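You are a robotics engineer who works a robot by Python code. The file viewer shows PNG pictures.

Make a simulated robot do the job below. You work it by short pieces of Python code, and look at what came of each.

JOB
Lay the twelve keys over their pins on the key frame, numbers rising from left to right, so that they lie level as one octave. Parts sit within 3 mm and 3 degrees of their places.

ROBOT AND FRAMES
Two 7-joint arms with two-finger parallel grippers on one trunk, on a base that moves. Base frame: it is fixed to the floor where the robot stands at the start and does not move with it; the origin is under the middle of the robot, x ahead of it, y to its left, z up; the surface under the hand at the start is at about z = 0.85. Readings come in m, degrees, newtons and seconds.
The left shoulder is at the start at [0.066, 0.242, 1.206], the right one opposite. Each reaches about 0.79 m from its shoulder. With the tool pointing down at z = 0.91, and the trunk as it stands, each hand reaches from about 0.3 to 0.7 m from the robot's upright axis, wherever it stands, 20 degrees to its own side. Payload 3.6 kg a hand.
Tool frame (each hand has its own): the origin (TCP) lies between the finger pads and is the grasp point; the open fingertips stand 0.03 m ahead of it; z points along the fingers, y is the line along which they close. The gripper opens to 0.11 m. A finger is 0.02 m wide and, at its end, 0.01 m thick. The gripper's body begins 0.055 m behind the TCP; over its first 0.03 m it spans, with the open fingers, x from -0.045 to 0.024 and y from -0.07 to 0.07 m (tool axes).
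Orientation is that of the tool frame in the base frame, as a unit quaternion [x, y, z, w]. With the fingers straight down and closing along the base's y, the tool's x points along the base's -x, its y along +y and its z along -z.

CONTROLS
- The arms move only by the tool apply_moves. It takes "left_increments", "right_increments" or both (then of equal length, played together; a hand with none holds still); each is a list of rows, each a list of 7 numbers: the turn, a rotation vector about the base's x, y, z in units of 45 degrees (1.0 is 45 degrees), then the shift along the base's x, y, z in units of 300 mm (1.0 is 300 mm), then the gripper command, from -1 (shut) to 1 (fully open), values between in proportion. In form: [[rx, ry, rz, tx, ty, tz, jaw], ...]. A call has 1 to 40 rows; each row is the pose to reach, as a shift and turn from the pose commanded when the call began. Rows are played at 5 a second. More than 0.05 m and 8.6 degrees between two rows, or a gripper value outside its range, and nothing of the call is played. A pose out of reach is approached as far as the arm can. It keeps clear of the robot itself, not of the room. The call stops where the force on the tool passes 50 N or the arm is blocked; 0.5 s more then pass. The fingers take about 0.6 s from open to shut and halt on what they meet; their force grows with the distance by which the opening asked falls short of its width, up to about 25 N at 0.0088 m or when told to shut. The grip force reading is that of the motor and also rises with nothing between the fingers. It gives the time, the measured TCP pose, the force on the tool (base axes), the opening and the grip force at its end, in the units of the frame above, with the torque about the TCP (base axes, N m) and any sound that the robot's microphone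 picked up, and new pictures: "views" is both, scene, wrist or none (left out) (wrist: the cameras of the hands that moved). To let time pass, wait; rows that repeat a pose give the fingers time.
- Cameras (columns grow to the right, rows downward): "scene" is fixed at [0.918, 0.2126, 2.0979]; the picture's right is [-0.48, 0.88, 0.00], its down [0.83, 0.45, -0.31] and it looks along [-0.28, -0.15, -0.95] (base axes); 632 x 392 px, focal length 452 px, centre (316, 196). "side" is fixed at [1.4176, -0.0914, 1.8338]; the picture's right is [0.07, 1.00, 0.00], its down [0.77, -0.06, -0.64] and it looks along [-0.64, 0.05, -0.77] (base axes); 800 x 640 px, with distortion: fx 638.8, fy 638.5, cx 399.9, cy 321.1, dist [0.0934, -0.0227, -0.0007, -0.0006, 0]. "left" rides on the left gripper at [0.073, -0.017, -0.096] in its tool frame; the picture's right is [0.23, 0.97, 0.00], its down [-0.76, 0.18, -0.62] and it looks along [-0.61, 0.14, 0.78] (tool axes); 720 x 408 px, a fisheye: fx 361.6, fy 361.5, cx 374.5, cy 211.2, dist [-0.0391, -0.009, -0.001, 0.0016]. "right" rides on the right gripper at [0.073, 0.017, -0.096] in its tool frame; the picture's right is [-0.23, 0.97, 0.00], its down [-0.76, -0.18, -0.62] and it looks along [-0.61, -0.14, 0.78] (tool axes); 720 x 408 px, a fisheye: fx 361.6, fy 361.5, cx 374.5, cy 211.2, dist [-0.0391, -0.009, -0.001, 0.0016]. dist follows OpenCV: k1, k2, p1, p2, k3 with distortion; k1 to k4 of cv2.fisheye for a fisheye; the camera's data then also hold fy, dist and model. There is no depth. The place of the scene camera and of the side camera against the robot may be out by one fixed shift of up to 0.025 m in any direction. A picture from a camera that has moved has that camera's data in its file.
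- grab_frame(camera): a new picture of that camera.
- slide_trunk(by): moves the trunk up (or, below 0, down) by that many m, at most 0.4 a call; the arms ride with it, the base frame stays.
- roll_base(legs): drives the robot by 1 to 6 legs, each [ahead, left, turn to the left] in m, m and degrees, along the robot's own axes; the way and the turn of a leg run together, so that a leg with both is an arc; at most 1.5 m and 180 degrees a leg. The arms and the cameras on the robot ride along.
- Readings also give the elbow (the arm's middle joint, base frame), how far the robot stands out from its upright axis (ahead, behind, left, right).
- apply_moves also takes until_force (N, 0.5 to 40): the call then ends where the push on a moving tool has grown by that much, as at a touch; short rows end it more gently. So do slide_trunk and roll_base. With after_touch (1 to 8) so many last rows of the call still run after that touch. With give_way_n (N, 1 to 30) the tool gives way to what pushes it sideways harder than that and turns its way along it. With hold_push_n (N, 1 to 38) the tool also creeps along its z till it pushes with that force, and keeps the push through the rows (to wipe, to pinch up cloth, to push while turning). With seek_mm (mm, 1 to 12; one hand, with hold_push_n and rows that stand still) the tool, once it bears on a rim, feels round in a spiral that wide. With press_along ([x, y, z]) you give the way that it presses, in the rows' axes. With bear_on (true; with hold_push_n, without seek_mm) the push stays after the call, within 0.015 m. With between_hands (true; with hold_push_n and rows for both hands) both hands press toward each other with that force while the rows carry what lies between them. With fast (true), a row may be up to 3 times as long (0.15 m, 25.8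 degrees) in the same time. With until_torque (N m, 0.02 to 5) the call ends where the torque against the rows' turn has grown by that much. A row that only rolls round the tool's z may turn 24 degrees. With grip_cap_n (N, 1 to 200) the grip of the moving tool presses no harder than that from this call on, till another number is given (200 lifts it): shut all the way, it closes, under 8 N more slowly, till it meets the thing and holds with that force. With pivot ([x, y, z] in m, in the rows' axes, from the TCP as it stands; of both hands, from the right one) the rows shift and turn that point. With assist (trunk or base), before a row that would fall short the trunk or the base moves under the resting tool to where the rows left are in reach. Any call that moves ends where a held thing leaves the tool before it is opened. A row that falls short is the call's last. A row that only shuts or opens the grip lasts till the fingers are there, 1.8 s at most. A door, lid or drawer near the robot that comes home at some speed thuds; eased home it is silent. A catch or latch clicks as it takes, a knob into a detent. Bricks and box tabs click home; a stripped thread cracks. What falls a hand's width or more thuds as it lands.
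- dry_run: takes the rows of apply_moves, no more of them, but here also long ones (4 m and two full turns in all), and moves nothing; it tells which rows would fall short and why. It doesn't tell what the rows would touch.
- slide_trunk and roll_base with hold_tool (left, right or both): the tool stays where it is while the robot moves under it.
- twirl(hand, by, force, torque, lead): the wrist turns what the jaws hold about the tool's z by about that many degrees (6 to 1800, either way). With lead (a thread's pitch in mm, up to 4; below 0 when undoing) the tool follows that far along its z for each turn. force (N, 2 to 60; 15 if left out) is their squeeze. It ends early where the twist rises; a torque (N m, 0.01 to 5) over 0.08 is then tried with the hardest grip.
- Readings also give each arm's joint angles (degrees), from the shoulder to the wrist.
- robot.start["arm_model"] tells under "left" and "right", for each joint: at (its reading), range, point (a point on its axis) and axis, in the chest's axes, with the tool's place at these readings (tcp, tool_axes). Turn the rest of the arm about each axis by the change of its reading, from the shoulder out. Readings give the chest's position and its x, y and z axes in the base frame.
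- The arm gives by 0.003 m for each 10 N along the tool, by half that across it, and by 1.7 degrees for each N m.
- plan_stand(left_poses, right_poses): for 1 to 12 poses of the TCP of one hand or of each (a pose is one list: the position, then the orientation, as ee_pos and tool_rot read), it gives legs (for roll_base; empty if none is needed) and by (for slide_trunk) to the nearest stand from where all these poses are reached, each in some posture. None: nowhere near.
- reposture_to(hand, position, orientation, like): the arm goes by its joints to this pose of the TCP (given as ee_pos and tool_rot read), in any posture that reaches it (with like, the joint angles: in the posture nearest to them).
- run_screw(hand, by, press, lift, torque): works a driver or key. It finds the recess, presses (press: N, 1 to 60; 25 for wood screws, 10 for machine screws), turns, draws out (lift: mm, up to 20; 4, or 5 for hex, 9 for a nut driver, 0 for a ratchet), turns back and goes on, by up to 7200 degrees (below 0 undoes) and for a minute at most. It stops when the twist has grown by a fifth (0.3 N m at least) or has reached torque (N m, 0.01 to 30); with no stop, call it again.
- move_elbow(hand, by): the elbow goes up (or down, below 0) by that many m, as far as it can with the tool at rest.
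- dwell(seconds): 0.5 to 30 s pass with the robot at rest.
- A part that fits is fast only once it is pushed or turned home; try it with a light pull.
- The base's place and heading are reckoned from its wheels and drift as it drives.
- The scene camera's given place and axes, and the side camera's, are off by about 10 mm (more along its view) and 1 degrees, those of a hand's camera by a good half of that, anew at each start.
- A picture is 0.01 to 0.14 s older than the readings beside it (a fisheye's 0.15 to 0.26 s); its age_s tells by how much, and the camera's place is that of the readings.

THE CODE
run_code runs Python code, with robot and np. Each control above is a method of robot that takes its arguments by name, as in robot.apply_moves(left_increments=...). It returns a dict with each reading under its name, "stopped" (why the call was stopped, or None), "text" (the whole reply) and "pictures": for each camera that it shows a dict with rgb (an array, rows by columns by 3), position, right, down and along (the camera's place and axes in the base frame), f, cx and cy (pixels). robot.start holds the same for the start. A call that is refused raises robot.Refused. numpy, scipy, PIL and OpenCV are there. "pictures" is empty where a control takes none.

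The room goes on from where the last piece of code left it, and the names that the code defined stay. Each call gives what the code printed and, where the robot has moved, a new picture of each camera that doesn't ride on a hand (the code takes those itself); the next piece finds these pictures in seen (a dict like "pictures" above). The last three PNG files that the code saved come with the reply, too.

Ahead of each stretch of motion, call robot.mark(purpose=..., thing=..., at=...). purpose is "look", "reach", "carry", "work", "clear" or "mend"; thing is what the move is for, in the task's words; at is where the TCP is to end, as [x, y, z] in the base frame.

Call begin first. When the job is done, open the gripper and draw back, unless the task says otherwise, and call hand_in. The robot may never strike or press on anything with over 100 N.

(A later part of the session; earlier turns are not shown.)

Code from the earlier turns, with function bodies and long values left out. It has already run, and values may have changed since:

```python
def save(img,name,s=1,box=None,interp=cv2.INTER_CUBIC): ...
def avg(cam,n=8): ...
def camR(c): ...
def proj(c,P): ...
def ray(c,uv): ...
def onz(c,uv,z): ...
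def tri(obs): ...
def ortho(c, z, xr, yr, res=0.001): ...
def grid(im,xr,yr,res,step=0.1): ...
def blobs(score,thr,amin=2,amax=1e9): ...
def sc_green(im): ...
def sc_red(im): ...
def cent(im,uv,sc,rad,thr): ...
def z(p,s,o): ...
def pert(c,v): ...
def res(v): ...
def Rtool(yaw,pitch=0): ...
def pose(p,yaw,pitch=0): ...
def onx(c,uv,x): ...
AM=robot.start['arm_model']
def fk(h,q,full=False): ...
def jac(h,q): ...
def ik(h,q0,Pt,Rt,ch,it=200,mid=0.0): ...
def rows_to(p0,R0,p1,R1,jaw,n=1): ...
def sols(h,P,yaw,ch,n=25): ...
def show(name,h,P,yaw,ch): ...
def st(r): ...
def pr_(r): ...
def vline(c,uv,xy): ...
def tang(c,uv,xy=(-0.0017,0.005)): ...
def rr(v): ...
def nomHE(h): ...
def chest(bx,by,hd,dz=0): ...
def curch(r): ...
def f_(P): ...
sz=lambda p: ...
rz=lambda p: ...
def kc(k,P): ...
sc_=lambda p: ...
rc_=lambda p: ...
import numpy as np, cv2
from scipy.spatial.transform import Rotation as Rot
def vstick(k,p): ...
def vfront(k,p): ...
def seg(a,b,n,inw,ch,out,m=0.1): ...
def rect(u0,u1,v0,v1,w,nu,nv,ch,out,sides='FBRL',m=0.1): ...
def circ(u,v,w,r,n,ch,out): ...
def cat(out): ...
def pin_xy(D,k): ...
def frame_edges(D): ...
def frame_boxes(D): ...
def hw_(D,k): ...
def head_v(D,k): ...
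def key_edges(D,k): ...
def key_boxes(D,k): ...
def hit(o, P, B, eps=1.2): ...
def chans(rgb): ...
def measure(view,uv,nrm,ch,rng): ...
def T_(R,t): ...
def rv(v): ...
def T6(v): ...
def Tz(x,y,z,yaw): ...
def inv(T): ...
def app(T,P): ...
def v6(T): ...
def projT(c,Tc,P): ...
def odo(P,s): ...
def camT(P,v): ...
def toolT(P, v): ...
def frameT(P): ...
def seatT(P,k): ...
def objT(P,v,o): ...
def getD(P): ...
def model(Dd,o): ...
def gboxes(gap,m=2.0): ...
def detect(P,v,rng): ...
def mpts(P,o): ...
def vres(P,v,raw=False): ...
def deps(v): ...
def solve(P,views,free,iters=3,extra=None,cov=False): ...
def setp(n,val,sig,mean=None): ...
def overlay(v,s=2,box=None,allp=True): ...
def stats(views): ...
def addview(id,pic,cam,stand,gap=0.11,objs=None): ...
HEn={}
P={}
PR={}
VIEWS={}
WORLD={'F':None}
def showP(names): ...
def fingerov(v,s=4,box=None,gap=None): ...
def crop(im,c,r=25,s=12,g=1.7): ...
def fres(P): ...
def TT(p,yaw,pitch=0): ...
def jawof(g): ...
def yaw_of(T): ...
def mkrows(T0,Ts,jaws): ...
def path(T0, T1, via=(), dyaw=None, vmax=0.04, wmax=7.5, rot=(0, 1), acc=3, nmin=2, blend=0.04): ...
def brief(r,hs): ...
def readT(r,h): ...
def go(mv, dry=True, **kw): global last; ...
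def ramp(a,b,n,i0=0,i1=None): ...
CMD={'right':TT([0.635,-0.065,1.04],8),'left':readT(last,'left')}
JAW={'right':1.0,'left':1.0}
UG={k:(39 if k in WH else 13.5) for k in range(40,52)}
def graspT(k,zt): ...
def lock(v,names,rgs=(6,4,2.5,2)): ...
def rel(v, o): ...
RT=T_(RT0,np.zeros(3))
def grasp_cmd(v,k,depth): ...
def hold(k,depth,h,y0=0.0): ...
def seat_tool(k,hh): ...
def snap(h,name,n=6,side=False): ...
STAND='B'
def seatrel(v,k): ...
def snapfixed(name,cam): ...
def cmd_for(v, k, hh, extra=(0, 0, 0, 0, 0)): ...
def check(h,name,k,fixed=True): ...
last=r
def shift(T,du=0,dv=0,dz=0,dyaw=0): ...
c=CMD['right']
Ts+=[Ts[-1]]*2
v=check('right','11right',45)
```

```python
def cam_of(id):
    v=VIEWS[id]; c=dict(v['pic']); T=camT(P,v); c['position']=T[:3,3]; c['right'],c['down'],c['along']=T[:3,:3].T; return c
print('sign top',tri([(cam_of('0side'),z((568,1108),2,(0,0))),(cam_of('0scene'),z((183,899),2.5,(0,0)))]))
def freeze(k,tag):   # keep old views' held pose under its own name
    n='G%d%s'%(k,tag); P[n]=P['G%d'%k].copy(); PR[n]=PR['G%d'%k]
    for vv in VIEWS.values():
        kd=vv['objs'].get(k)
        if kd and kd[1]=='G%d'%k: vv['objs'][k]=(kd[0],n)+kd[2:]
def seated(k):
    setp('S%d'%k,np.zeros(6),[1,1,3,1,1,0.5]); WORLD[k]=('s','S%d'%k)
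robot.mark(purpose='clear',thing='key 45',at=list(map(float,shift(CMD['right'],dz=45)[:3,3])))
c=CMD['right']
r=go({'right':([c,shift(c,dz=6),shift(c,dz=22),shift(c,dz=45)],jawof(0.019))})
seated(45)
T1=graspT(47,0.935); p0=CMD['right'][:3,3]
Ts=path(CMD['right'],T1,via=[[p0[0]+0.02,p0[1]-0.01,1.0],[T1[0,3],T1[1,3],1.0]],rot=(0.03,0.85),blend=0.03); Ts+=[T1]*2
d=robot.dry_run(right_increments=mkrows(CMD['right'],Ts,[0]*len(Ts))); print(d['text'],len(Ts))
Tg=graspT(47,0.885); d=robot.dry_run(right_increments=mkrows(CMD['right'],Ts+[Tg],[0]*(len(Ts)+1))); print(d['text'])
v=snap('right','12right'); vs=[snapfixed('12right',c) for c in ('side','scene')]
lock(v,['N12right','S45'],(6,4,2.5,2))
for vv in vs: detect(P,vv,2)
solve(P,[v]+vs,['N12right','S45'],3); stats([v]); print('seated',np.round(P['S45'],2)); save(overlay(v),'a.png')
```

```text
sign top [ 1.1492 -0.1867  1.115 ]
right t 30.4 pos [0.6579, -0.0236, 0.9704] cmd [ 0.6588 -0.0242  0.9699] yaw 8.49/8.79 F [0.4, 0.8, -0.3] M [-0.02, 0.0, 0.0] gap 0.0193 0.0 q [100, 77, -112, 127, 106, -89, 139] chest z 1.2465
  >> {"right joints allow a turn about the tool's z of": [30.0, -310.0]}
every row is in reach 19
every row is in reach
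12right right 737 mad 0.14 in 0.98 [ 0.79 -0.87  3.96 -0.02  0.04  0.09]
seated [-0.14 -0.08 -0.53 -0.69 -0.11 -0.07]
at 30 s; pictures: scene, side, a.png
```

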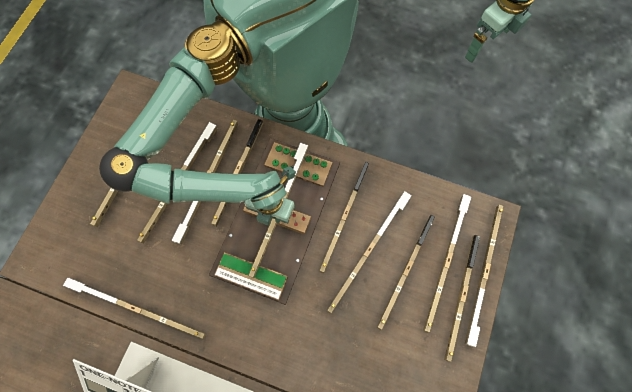

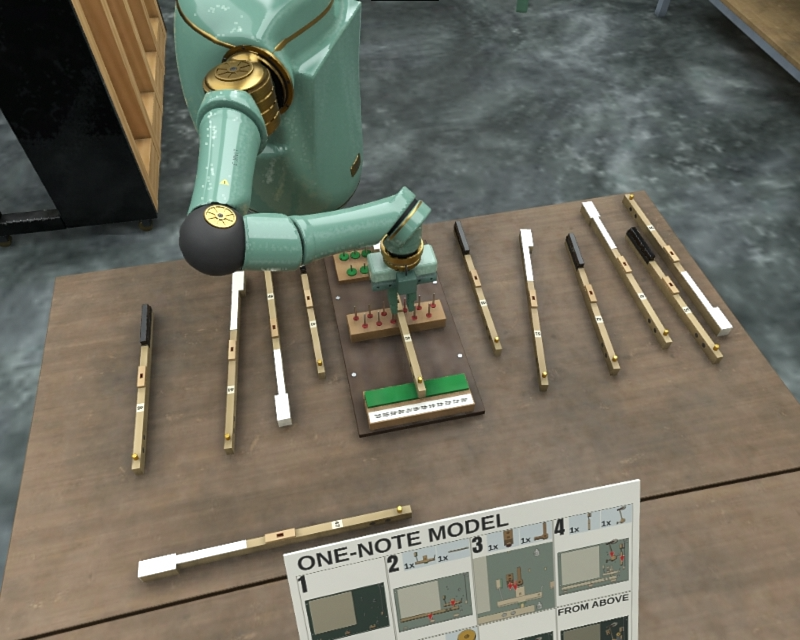

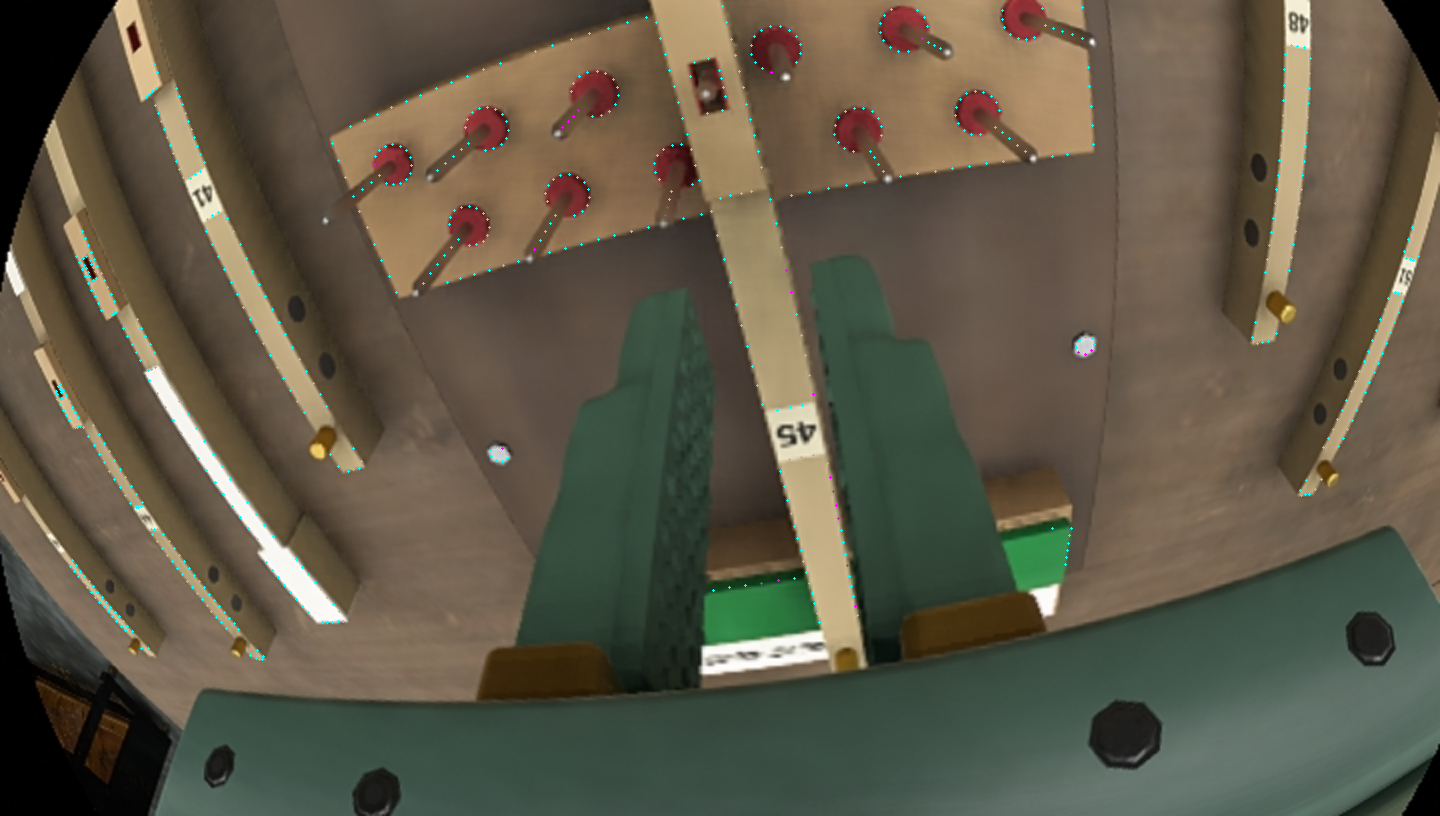

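```python
def loose(n,s=4): PR['N'+n]=(np.zeros(6),np.array([s,s,s,.3,.3,.3]))
for n in ['12right','7right']: loose(n)
robot.mark(purpose='reach',thing='key 47',at=list(map(float,Tg[:3,3])))
r=go({'right':(Ts,ramp(JAW['right'],jawof(0.032),len(Ts),4,10))})
v=snap('right','13right'); lock(v,['N13right']); stats([v]); save(overlay(v),'a.png')
print('key in tool',np.round(rel(v,47),2),'true vs cmd',np.round(v6(inv(v['cmd']@RT)@toolT(P,v)@RT),2))
```

```text
right t 34.4 pos [1.0271, -0.1918, 0.9332] cmd [ 1.029  -0.1928  0.935 ] yaw 98.60/98.58 F [-0.3, 0.5, 0.5] M [0.03, 0.0, -0.03] gap 0.0326 0.1 q [92, 81, -119, 45, 137, -80, -47] chest z 1.2448
  >> {'left_mean force': [-0.35, 0.09, -0.11], 'right_mean force': [-0.24, -0.08, 0.05], "right joints allow a turn about the tool's z of": [220.0, -120.0]}
13right right 103 mad 0.21 in 1.00 [ 1.08  0.27  0.5   0.01  0.04 -0.06]
key in tool [-39.89  -1.55 -86.    -0.05   0.06  -0.11] true vs cmd [ 0.8   1.55 -1.76  0.05 -0.06  0.11]
at 34 s; pictures: scene, side, a.png
```

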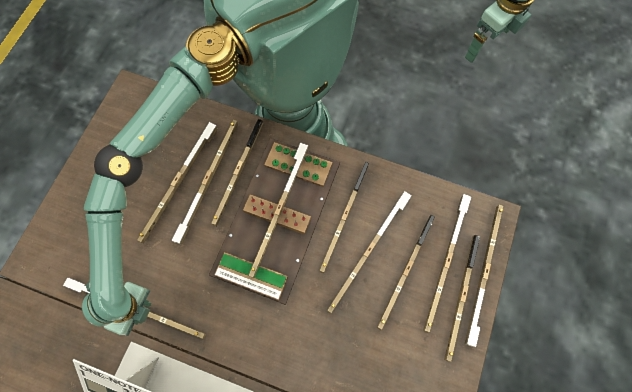

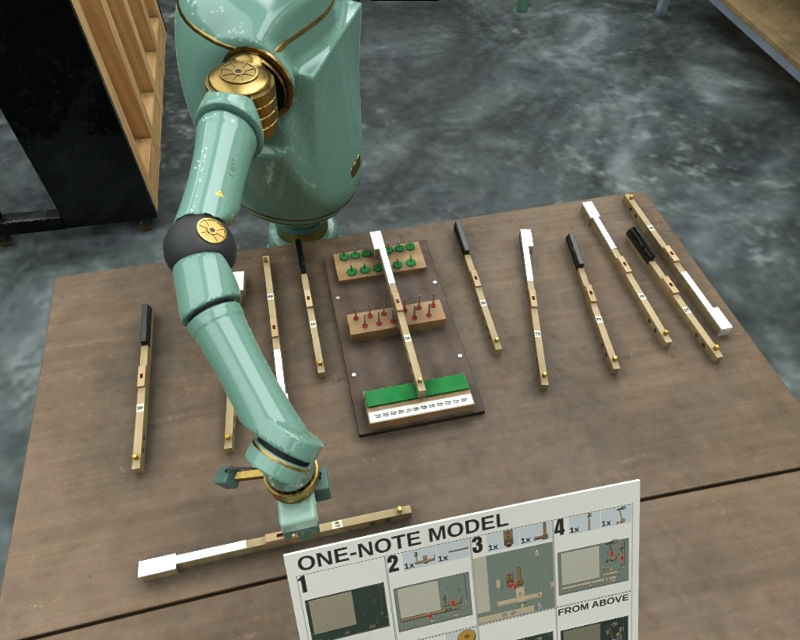

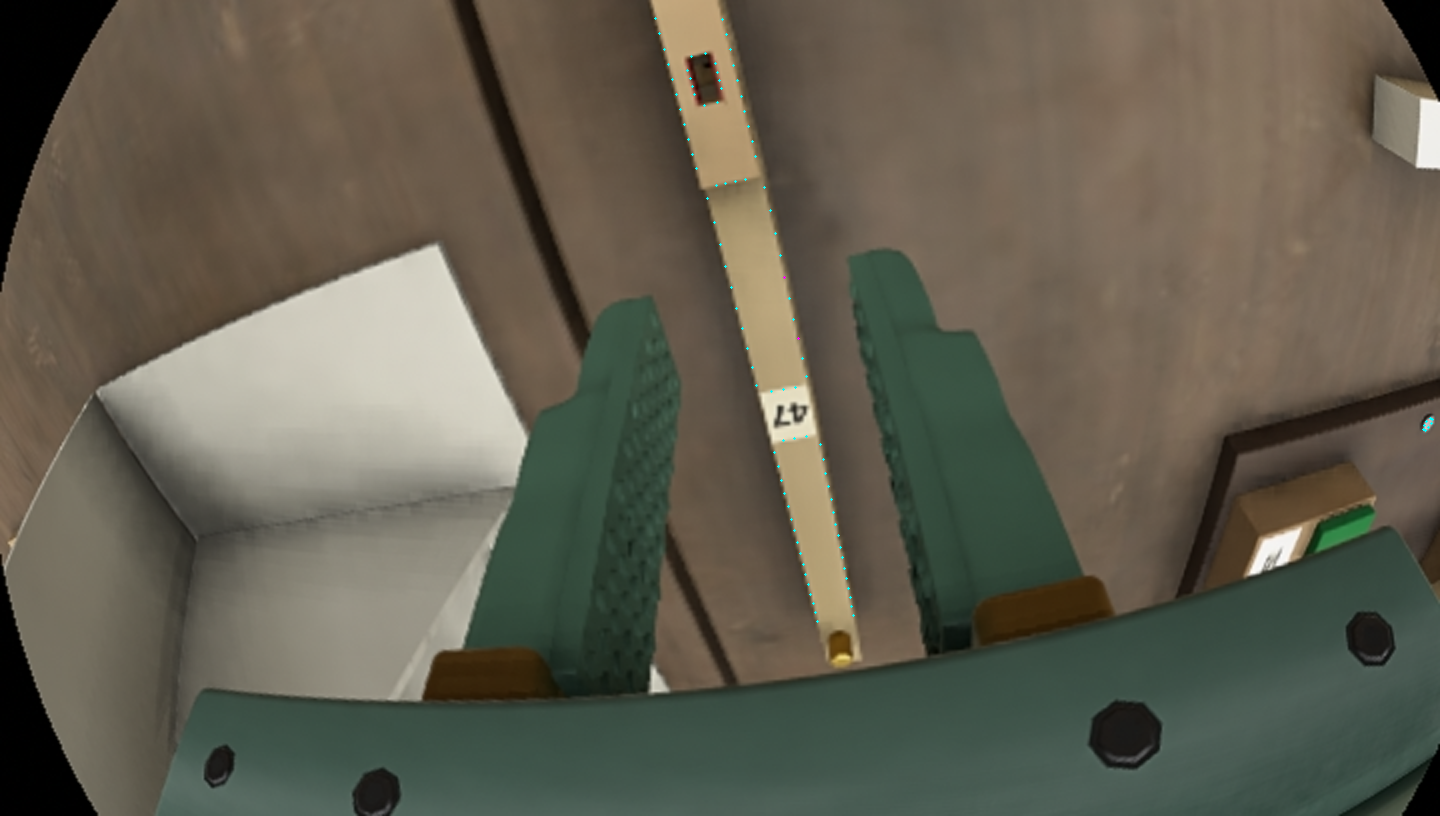

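```python
def pick(h,v,k,depth,gapdown=0.026):
    T1=grasp_cmd(v,k,depth); Ts=path(CMD[h],T1,vmax=0.022,acc=2); n=len(Ts)
    r=go({h:(Ts+[T1],ramp(JAW[h],jawof(gapdown),n)+[-1])})
    assert 0.009<r[h+'_finger_gap']<0.0135
    hold(k,depth,h); w=snap(h,'g%d'%k); lock(w,['Ng%d'%k,'G%d'%k],(8,5,3,2,2)); stats([w]); print('G',np.round(P['G%d'%k],2)); freeze(k,'g'); return w
def wcmd(T):  # world pose -> reading frame of this stand
    return inv(odo(P,STAND))@T
def carry_path(h,k,hh=40,zc=1.005,via=(),dyaw=None,rot=(0.1,0.85),bias=(0,0,0,0)):
    T1=shift(wcmd(seat_tool(k,hh)),*bias); p0=CMD[h][:3,3]
    Ts=path(CMD[h],T1,via=[[p0[0],p0[1],zc],*via,[T1[0,3],T1[1,3],zc]],rot=rot,vmax=0.04,wmax=7.5,dyaw=dyaw,blend=0.02)
    return Ts+[T1]*2
w=pick('right',v,47,16)
robot.mark(purpose='carry',thing='key 47',at=list(map(float,seat_tool(47,0)[:3,3])))
Ts=carry_path('right',47); print(len(Ts),np.round([T[:3,3] for T in Ts[-7:]],4).tolist())
r=go({'right':(Ts,-1)})
v=check('right','h47',47); print('true vs cmd',np.round(v6(inv(v['cmd']@RT)@toolT(P,v)@RT),2)); save(overlay(v),'a.png')
```

```text
right t 36.1 pos [1.0315, -0.1919, 0.8868] cmd [ 1.0308 -0.1934  0.887 ] yaw 98.60/98.48 F [-0.3, 0.1, 0.5] M [0.05, -0.02, 0.03] gap 0.0114 25.3 q [76, 73, -118, 31, 150, -74, -57] chest z 1.2448
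  >> {"right joints allow a turn about the tool's z of": [230.0, -120.0]}
g47 right 57 mad 0.20 in 0.96 [ 0.  0.  0.  0. -0. -0.]
G [-38.8   -0.03 -39.     0.05   0.09   0.  ]
20 [[0.7467, -0.0839, 1.005], [0.7099, -0.0697, 1.005], [0.6735, -0.0557, 1.0009], [0.6627, -0.0516, 0.9798], [0.6627, -0.0516, 0.9666], [0.6627, -0.0516, 0.9666], [0.6627, -0.0516, 0.9666]]
right t 40.5 pos [0.6649, -0.0526, 0.9668] cmd [ 0.6627 -0.0516  0.9666] yaw 8.60/8.68 F [0.7, 0.2, -0.5] M [0.0, -0.01, 0.01] gap 0.0115 24.9 q [88, 83, -101, 130, 104, -91, 138] chest z 1.2467
  >> {'left_mean force': [0.12, -0.16, -0.04], 'right_mean force': [0.24, 0.46, -0.96], "right joints allow a turn about the tool's z of": [30.0, -310.0]}
h47 right 713 mad 0.14 in 0.98 [-0.08  1.7   0.22 -0.01 -0.08 -0.02]
G [-38.56  -0.14 -39.25   0.19   0.     0.25] key vs seat [ 2.57 -1.07 40.01  0.1  -0.19  0.33]
true vs cmd [ 2.25 -0.88  0.33 -0.03 -0.1   0.08]
at 41 s; pictures: scene, side, a.png
```

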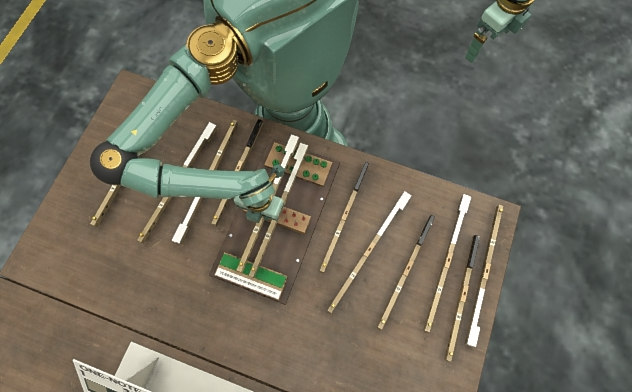

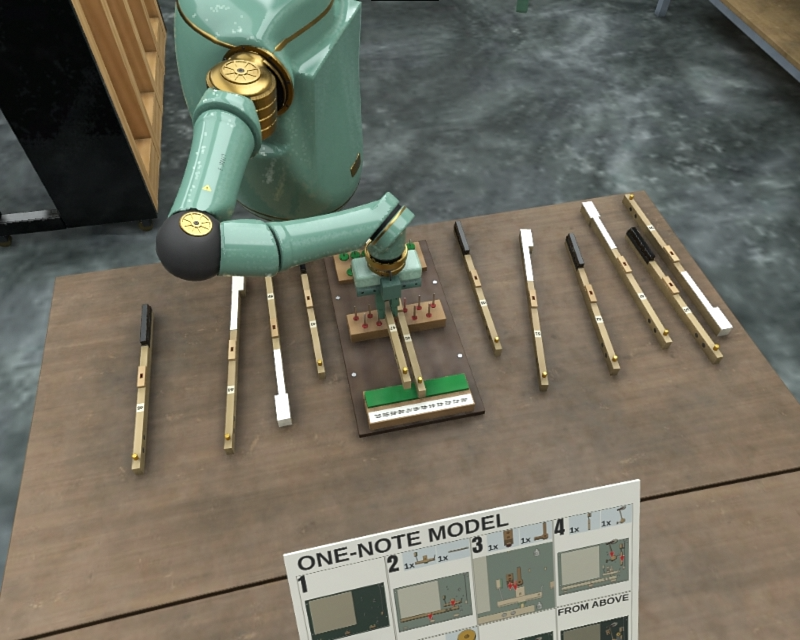

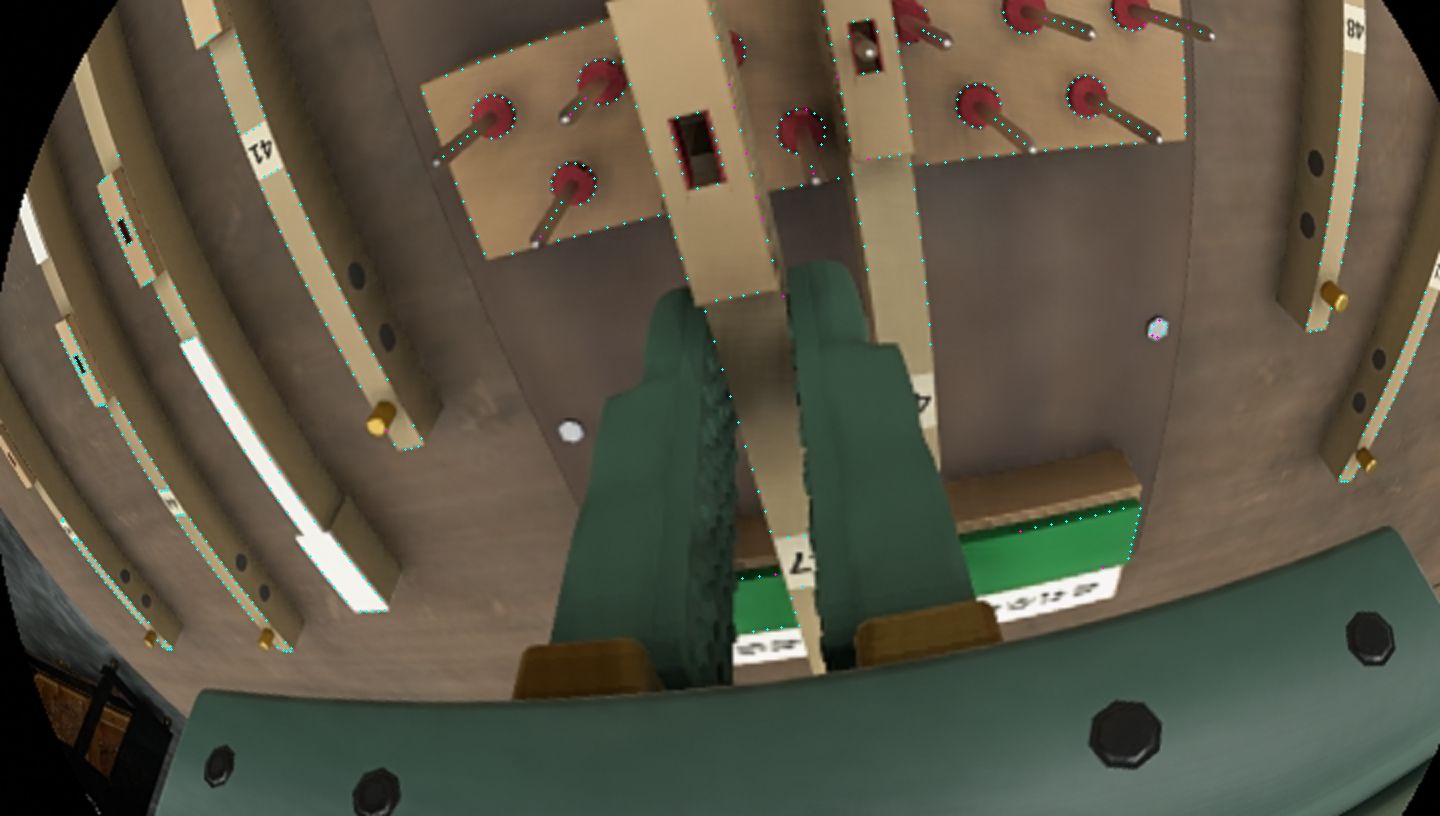

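```python
def lower(h,v,k,hs,extra=(0,0,0,0,0),hold=2,uf=5):
    Ts=[cmd_for(v,k,hh,extra) for hh in hs]; Ts+=[Ts[-1]]*hold
    return go({h:(Ts,-1)},until_force=uf)
def tvc(v): return np.round(v6(inv(v['cmd']@RT)@inv(odo(P,v['stand']))@toolT(P,v)@RT),2)
freeze(47,'h')
r=lower('right',v,47,(38.5,36,32,27,22,17,13,11.5),extra=(0.6,0,0,0,0))
v=check('right','m47',47); print(tvc(v))
```

```text
right t 42.7 pos [0.6616, -0.051, 0.9383] cmd [ 0.6608 -0.0509  0.938 ] yaw 8.26/8.35 F [2.8, -0.7, -0.8] M [-0.02, -0.05, 0.01] gap 0.0115 24.7 q [84, 81, -102, 128, 98, -86, 138] chest z 1.2467
  >> {'left_mean force': [0.14, -0.33, 0.01], 'right_mean force': [3.31, 0.49, 0.53], "right joints allow a turn about the tool's z of": [30.0, -310.0]}
m47 right 581 mad 0.18 in 0.97 [-0.81  1.15  0.35 -0.2   0.17  0.23]
G [-38.61  -0.23 -39.17   0.02   0.08   0.33] key vs seat [-0.27 -0.25 11.09 -0.11 -0.33 -0.06]
[ 1.16 -1.16  0.12  0.03 -0.51 -0.05]
at 43 s; pictures: scene, side
```

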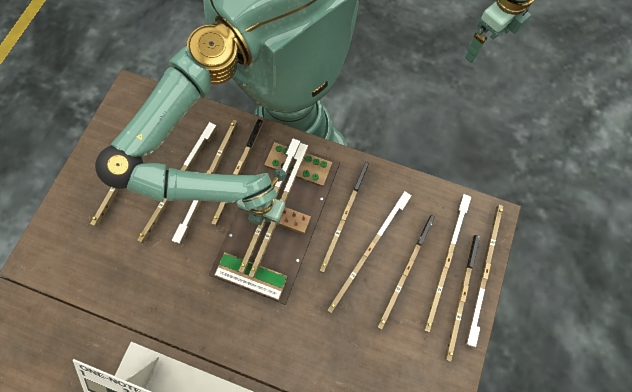

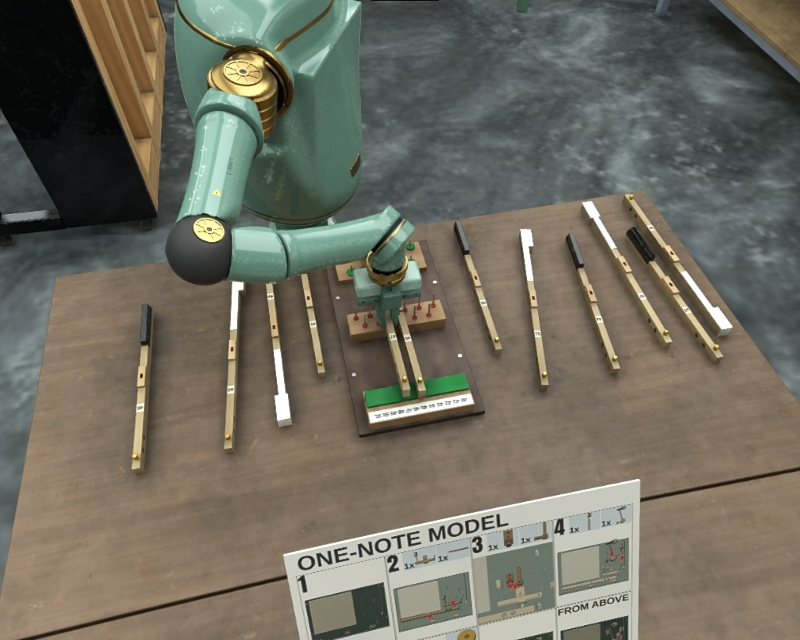

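```python
c=CMD['right']
Ts=[shift(c,1.3,0.25,-d,0.05) for d in (1.2,3.2,6,8.5,10.2,11.2)]; Ts+=[Ts[-1]]*2
r=go({'right':(Ts,-1)},until_force=4)
v=check('right','e47',47); print(tvc(v)); save(overlay(v),'a.png')
```

```text
right t 44.5 pos [0.6629, -0.0512, 0.9284] cmd [ 0.662  -0.0505  0.9268] yaw 8.60/8.40 F [-0.7, -2.4, -1.3] M [-0.02, 0.0, 0.05] gap 0.0115 24.5 q [82, 80, -103, 128, 97, -85, 137] chest z 1.2467
  >> {'stopped': "stopped in row 6 (right hand): the force on the tool changed by as much as was asked; the commanded pose now lies on the row's line, as far along as the tool got", "right joints allow a turn about the tool's z of": [30.0, -310.0], 'stopped in row 6 (right hand)': "the force on the tool changed by as much as was asked; the commanded pose now lies on the row's line, as far along as the tool got"}
e47 right 519 mad 0.19 in 0.94 [ 1.04  1.41  1.71 -0.07 -0.06 -0.06]
G [-38.73  -0.17 -38.93   0.06   0.13   0.19] key vs seat [-0.32  0.15  1.98 -0.37  0.14  0.15]
[ 0.21 -0.64  1.68 -0.27 -0.1   0.25]
at 44 s; pictures: scene, side, a.png
```

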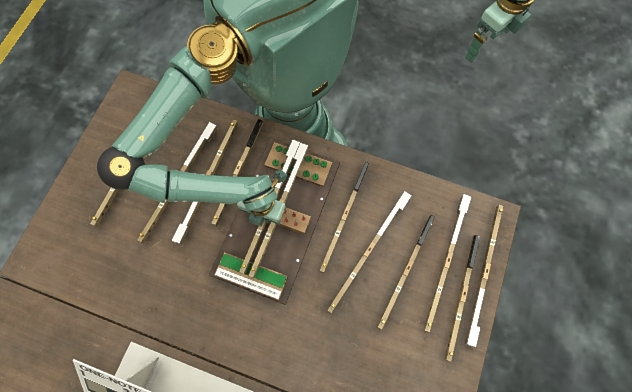

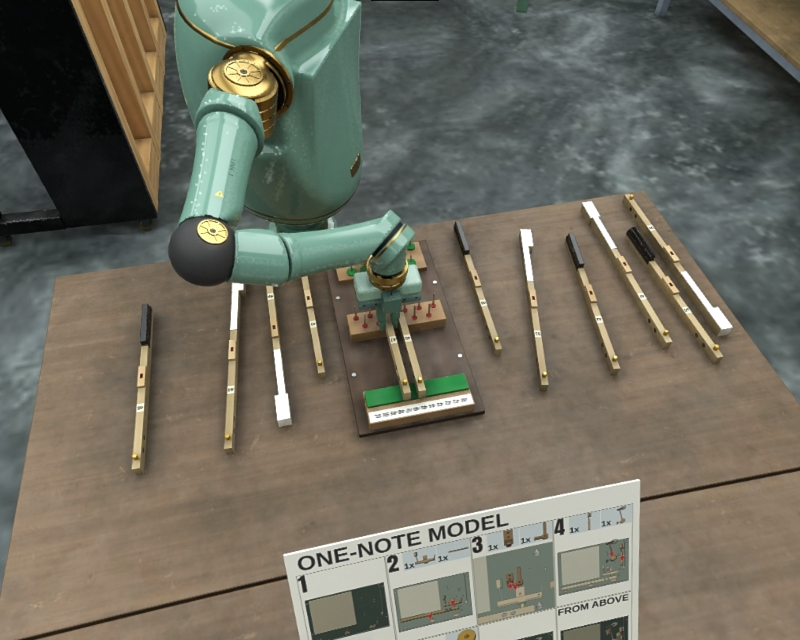

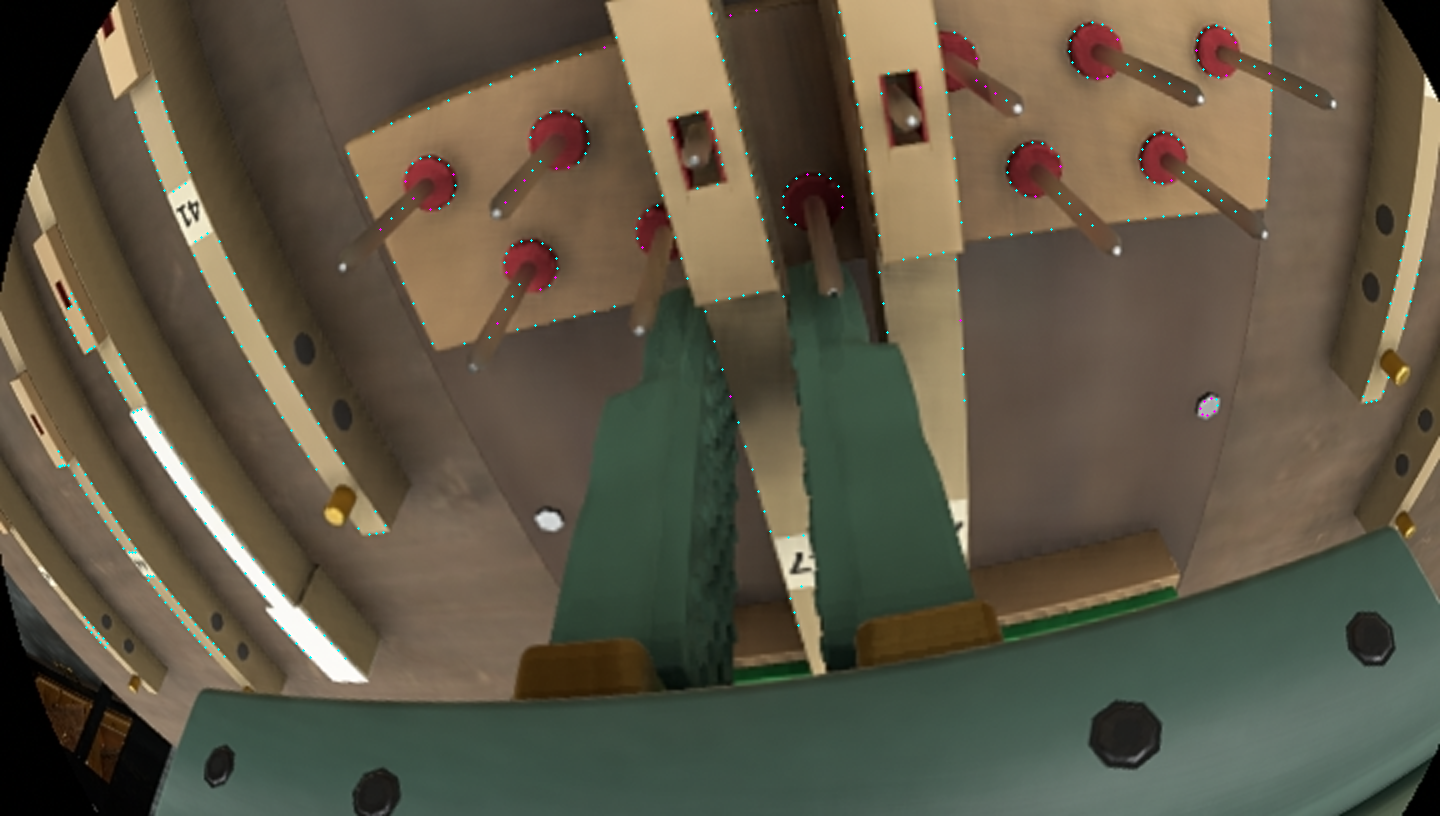

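```python
CMD['right']=Ts[4].copy(); loose('e47',2)
def release(h,k,gap=0.0165,up=(5,20,45,68),drop=0):
    c=CMD[h]; robot.mark(purpose='clear',thing='key %d'%k,at=list(map(float,shift(c,dz=up[-1])[:3,3])))
    r=go({h:([c]+[shift(c,dz=u) for u in up],jawof(gap))}); seated(k); return r
def seatcheck(h,k,name):
    v=snap(h,name); loose(name,6); vs=[snapfixed(name,c) for c in ('side','scene')]
    fr=['N'+name,'S%d'%k]; lock(v,fr,(8,5,3,2))
    for vv in vs: detect(P,vv,1.6)
    solve(P,[v]+vs,fr,3); stats([v]); print('seated',k,np.round(P['S%d'%k],2)); return v
r=release('right',47); v=seatcheck('right',47,'s47')
def seatp(k,hh=0):
    p=app(seatT(P,k),np.array([UG[k]*1e-3,0,0])); return [p[0],p[1],0.8876+0.038+hh*1e-3]
chA=chest(0.175,-0.05,2,0.04)
def follow(h,q,wps):
    for n,p,yw in wps:
        for t in np.linspace(0,1,8)[1:] if n else []: pass
        q,e=ik(h,q,p,Rtool(yw).as_matrix(),chA,mid=0.3); rg=np.array(AM[h]['range'])
        print(h,n,np.round(q).astype(int).tolist(),'err %.4f'%e,'margin',int(np.minimum(q-rg[:,0],rg[:,1]-q).min()))
    return q
gp=lambda k:(list(graspT(k,0.885)[:3,3]),P['K%d'%k][2])
q=np.array([85,55,-105,100,100,-80,70.])
for k in (51,42,43,48,50): follow('left',q,[('pick%d'%k,*gp(k)),('seat',seatp(k),8.7),('hover',seatp(k,80),8.7)])
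for k in (44,46,41): follow('right',q,[('pick%d'%k,*gp(k)),('seat',seatp(k),8.7),('hover',seatp(k,80),8.7)])
```

```text
right t 46.1 pos [0.6622, -0.0518, 0.9935] cmd [ 0.662  -0.0505  0.9958] yaw 8.60/8.40 F [-0.5, -0.4, 0.1] M [0.04, 0.01, -0.03] gap 0.0163 0.0 q [89, 84, -97, 132, 110, -97, 140] chest z 1.2467
  >> {"right joints allow a turn about the tool's z of": [30.0, -310.0]}
s47 right 824 mad 0.13 in 0.98 [ 0.74 -2.31  4.98 -0.11 -0.07 -0.16]
seated 47 [-0.34  0.19 -0.41 -0.02  0.02  0.07]
left pick51 [76, 50, -94, 96, 100, -86, 67] err 0.0000 margin 47
left seat [80, -6, -90, 60, 106, -100, 104] err 0.0000 margin 17
left hover [87, -4, -87, 66, 116, -109, 111] err 0.0000 margin 19
left pick42 [72, 78, -93, 95, 103, -75, 46] err 0.0000 margin 49
left seat [81, 18, -93, 86, 106, -98, 106] err 0.0000 margin 41
left hover [90, 19, -92, 91, 118, -105, 111] err 0.0000 margin 42
left pick43 [74, 66, -93, 96, 101, -81, 55] err 0.0000 margin 47
left seat [81, 16, -93, 85, 106, -98, 107] err 0.0000 margin 38
left hover [90, 17, -92, 89, 118, -105, 112] err 0.0000 margin 40
left pick48 [75, 44, -99, 116, 93, -91, 107] err 0.0000 margin 27
left seat [80, 3, -91, 71, 106, -100, 107] err 0.0000 margin 26
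left hover [89, 5, -89, 77, 117, -108, 113] err 0.0000 margin 27
left pick50 [72, 72, -91, 73, 112, -77, 31] err 0.0000 margin 52
left seat [81, -2, -93, 65, 108, -98, 105] err 0.0000 margin 20
left hover [88, -1, -89, 70, 117, -108, 112] err 0.0000 margin 22
right pick44 [77, 43, -91, 75, 105, -87, 58] err 0.0000 margin 55
right seat [80, 3, -92, 72, 106, -100, 94] err 0.0000 margin 26
right hover [88, 5, -89, 78, 117, -108, 100] err 0.0000 margin 27
right pick46 [75, 47, -87, 52, 111, -86, 25] err 0.0000 margin 50
right seat [81, 8, -94, 77, 107, -98, 94] err 0.0000 margin 31
right hover [89, 10, -90, 82, 118, -107, 100] err 0.0000 margin 32
right pick41 [76, 40, -98, 111, 95, -91, 95] err 0.0000 margin 33
right seat [79, -4, -90, 66, 105, -101, 95] err 0.0000 margin 19
right hover [87, -2, -88, 71, 116, -109, 102] err 0.0000 margin 20
at 46 s; pictures: scene, side
```

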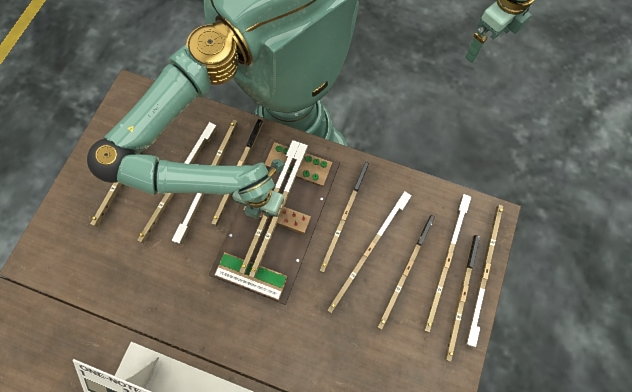

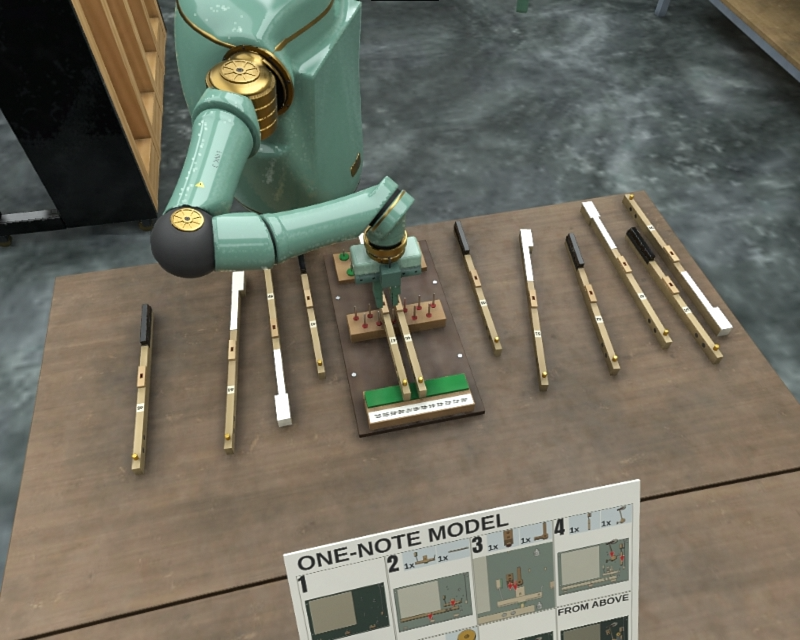

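```python
x0,y0,h0=last['robot x, y, heading']; th=np.radians(2-h0)
d=Rot.from_euler('z',-h0,degrees=True).apply([0.175-x0,-0.05-y0,0])[:2]
M=np.array([[np.sin(th),-(1-np.cos(th))],[1-np.cos(th),np.sin(th)]])/th; al=np.linalg.solve(M,d); print(al)
robot.mark(purpose='reach',thing='key 51',at=list(map(float,graspT(51,0.885)[:3,3])))
r=robot.roll_base(legs=[[float(al[0]),float(al[1]),float(2-h0)]]); pr_(r); last=r
STAND='A'; setp('OA',[0,0,0],[10,10,1.0])
for h in('left','right'): CMD[h]=readT(r,h)
vl=snap('left','Aleft'); vr=snap('right','Aright')
for rg in (8,6,4,2.5,2):
    detect(P,vl,rg); detect(P,vr,rg); solve(P,[vl,vr],['OA','NAleft','NAright'],3)
stats([vl,vr]); print(P['OA']); save(overlay(vl),'a.png'); save(overlay(vr),'b.png')
```

```text
[0.0831 0.1926]
time: 50.0
left_ee_pos: [0.6077, 0.2053, 1.2675]
left_tool_rot: [-0.005, 1.0, 0.001, -0.001]
left_force: [-0.5, 0.5, 0.6]
left_ft_torque: [0.0, 0.0, -0.02]
left_finger_gap: 0.1102
left_grasp_force: 0.1
left_joint angles: [142.9, 45.0, -115.0, 98.9, 162.7, -117.8, 88.1]
left_elbow: [0.399, 0.4025, 1.4128]
right_ee_pos: [0.5018, -0.398, 0.9926]
right_tool_rot: [0.512, 0.859, -0.001, -0.001]
right_force: [-0.2, 0.3, 0.3]
right_ft_torque: [-0.01, 0.01, 0.02]
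right_finger_gap: 0.0163
right_grasp_force: 0.0
right_joint angles: [89.1, 84.3, -96.6, 132.1, 110.3, -97.0, 140.2]
right_elbow: [0.2942, -0.596, 1.2357]
trunk travel left (down, up): [-0.36, 0.403]
robot x, y, heading: [0.1736, -0.0448, 0.9]
stands out: [0.488, 0.295, 0.519, 0.616]
chest position: [0.2114, -0.0463, 1.2452]
chest axes: [[0.995, 0.0099, -0.0993], [-0.0099, 1.0, 0.0], [0.0993, 0.0009, 0.9951]]
Aleft left 1258 mad 0.13 in 0.99 [-0.63 -1.05 -0.09  0.06  0.07 -0.03]
Aright right 229 mad 0.14 in 1.00 [ 0.89 -0.62 -0.16 -0.   -0.25  0.15]
[ 1.5093 -6.4395  0.4069]
at 50 s; pictures: scene, side, a.png, b.png
```

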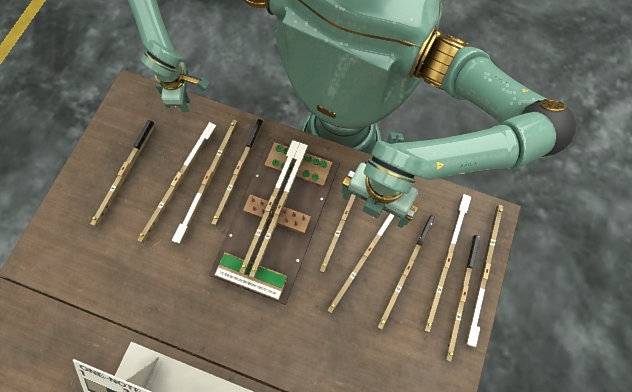

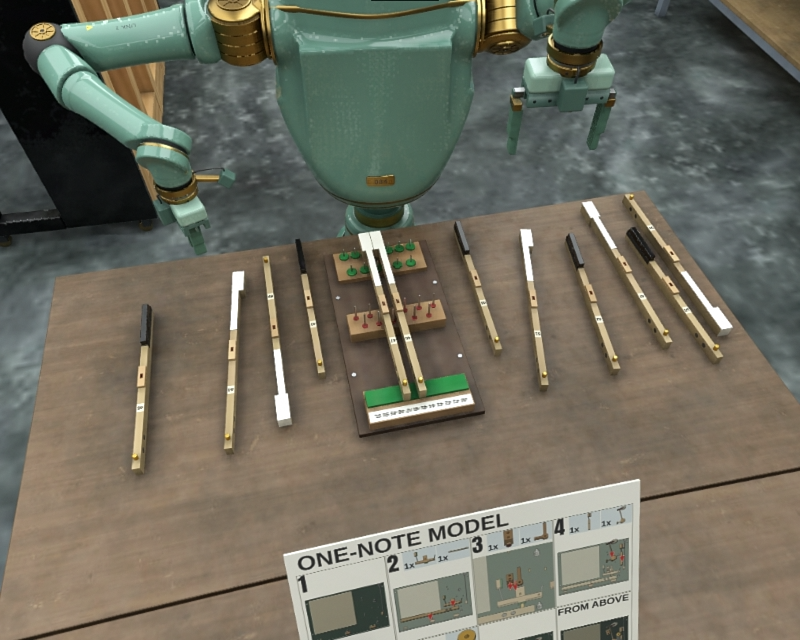

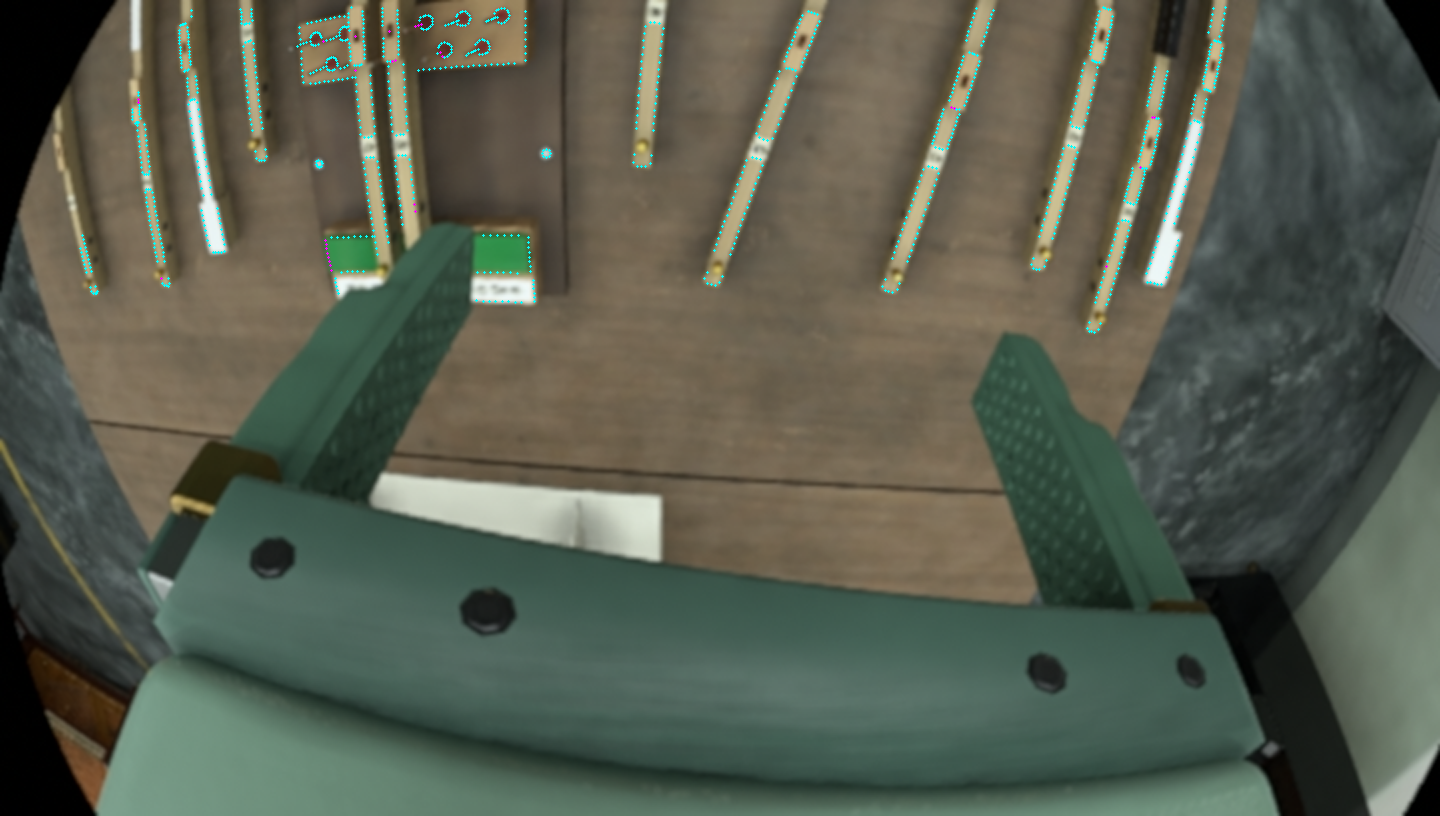

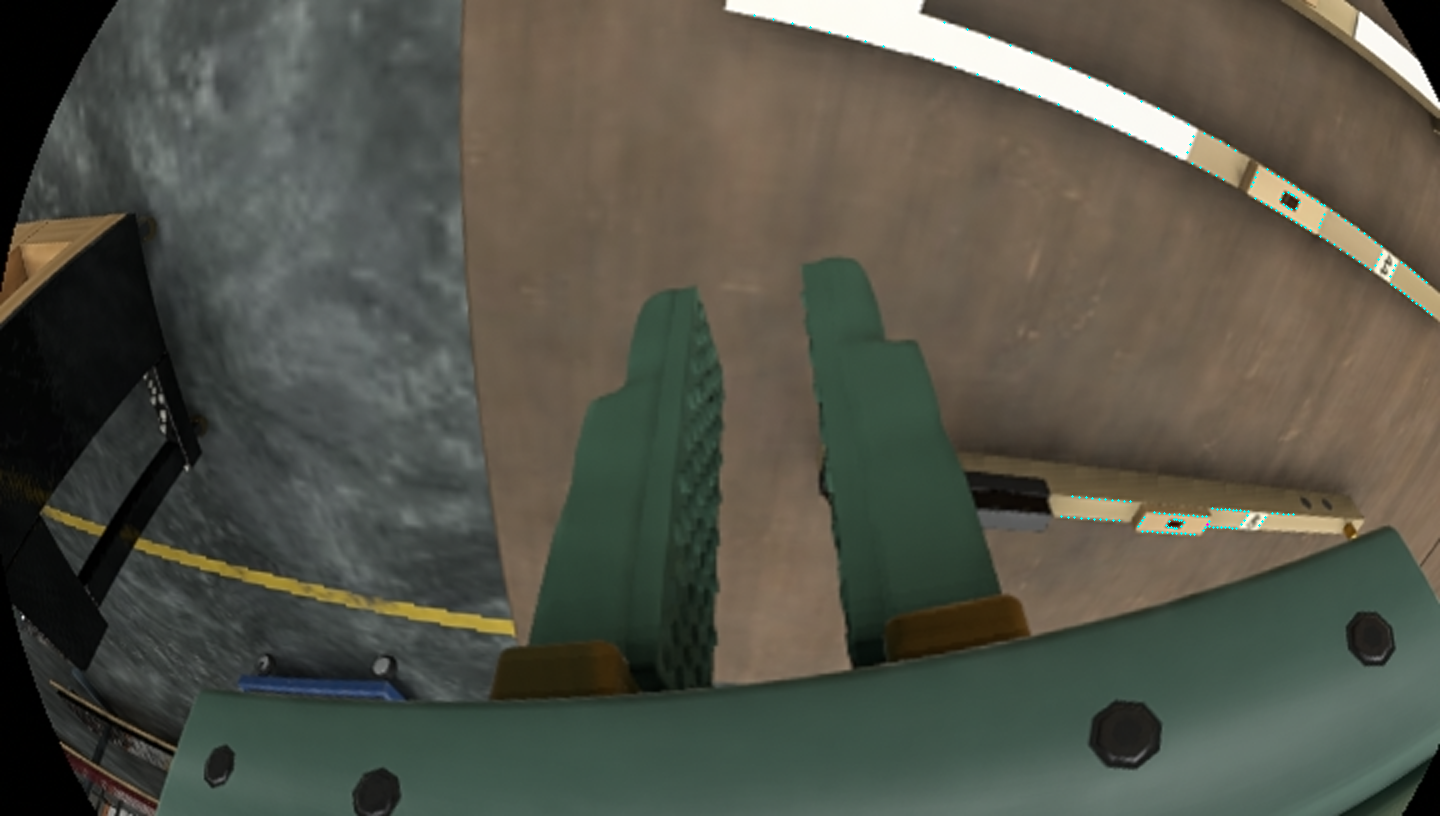

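```python
pl=(vl['T']@inv(HEn['left'])); CMD['left']=TT((pl[:3,3]+readT(r,'left')[:3,3])/2,(yaw_of(pl)+yaw_of(readT(r,'left')))/2)
old=VIEWS['s47']['cmd']; prr=(vr['T']@inv(HEn['right'])); yw=(yaw_of(prr)+yaw_of(readT(r,'right')))/2
CMD['right']=T_(rv([0,0,yw-yaw_of(old)])@old[:3,:3],[*((prr[:3,3]+readT(r,'right')[:3,3])/2)[:2],old[2,3]])
print(CMD['left'][:3,3],yaw_of(CMD['left']),CMD['right'][:3,3],yw)
def reach_path(h,k,zh=0.935,via=None,dyaw=None,rot=(0.02,0.85),zc=1.0,bias=(0,0,0,0)):
    T1=shift(wcmd(graspT(k,zh)),*bias); p0=CMD[h][:3,3]
    if via is None: via=[[T1[0,3],T1[1,3],zc]]
    return path(CMD[h],T1,via=via,rot=rot,blend=0.03,dyaw=dyaw)+[T1]*2
Ts=reach_path('left',51)
r=go({'left':(Ts,ramp(1,jawof(0.032),len(Ts),1,7))})
v=snap('left','r51'); lock(v,['Nr51']); stats([v]); print('key in tool',np.round(rel(v,51),2),tvc(v))
save(overlay(v),'a.png'); im=v['pic']['rgb']; save(np.hstack([crop(im,(320,155),35,10),crop(im,(420,175),35,10)]),'b.png')
```

```text
[0.6084 0.2052 1.2673] 0.6012625806219825 [ 0.5006 -0.3984  0.9958] -61.60376994149918
left t 52.6 pos [0.6312, 0.2347, 0.9349] cmd [0.6329 0.2362 0.935 ] yaw -5.04/-5.41 F [0.0, -0.7, 0.2] M [0.01, -0.01, -0.01] gap 0.0318 0.0 q [97, 51, -115, 102, 108, -79, 69] chest z 1.2452
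  >> {'left_mean force': [0.15, 0.2, -0.17], 'right_mean force': [0.06, -0.01, 0.02], "left joints allow a turn about the tool's z of": [240.0, -110.0]}
r51 left 443 mad 0.14 in 0.97 [-0.44  0.31 -0.56  0.09  0.11 -0.05]
key in tool [-37.99   2.61 -88.52  -0.08  -0.13  -0.4 ] [-0.79 -2.47  0.63  0.08  0.13  0.4 ]
at 53 s; pictures: scene, side, a.png, b.png
```

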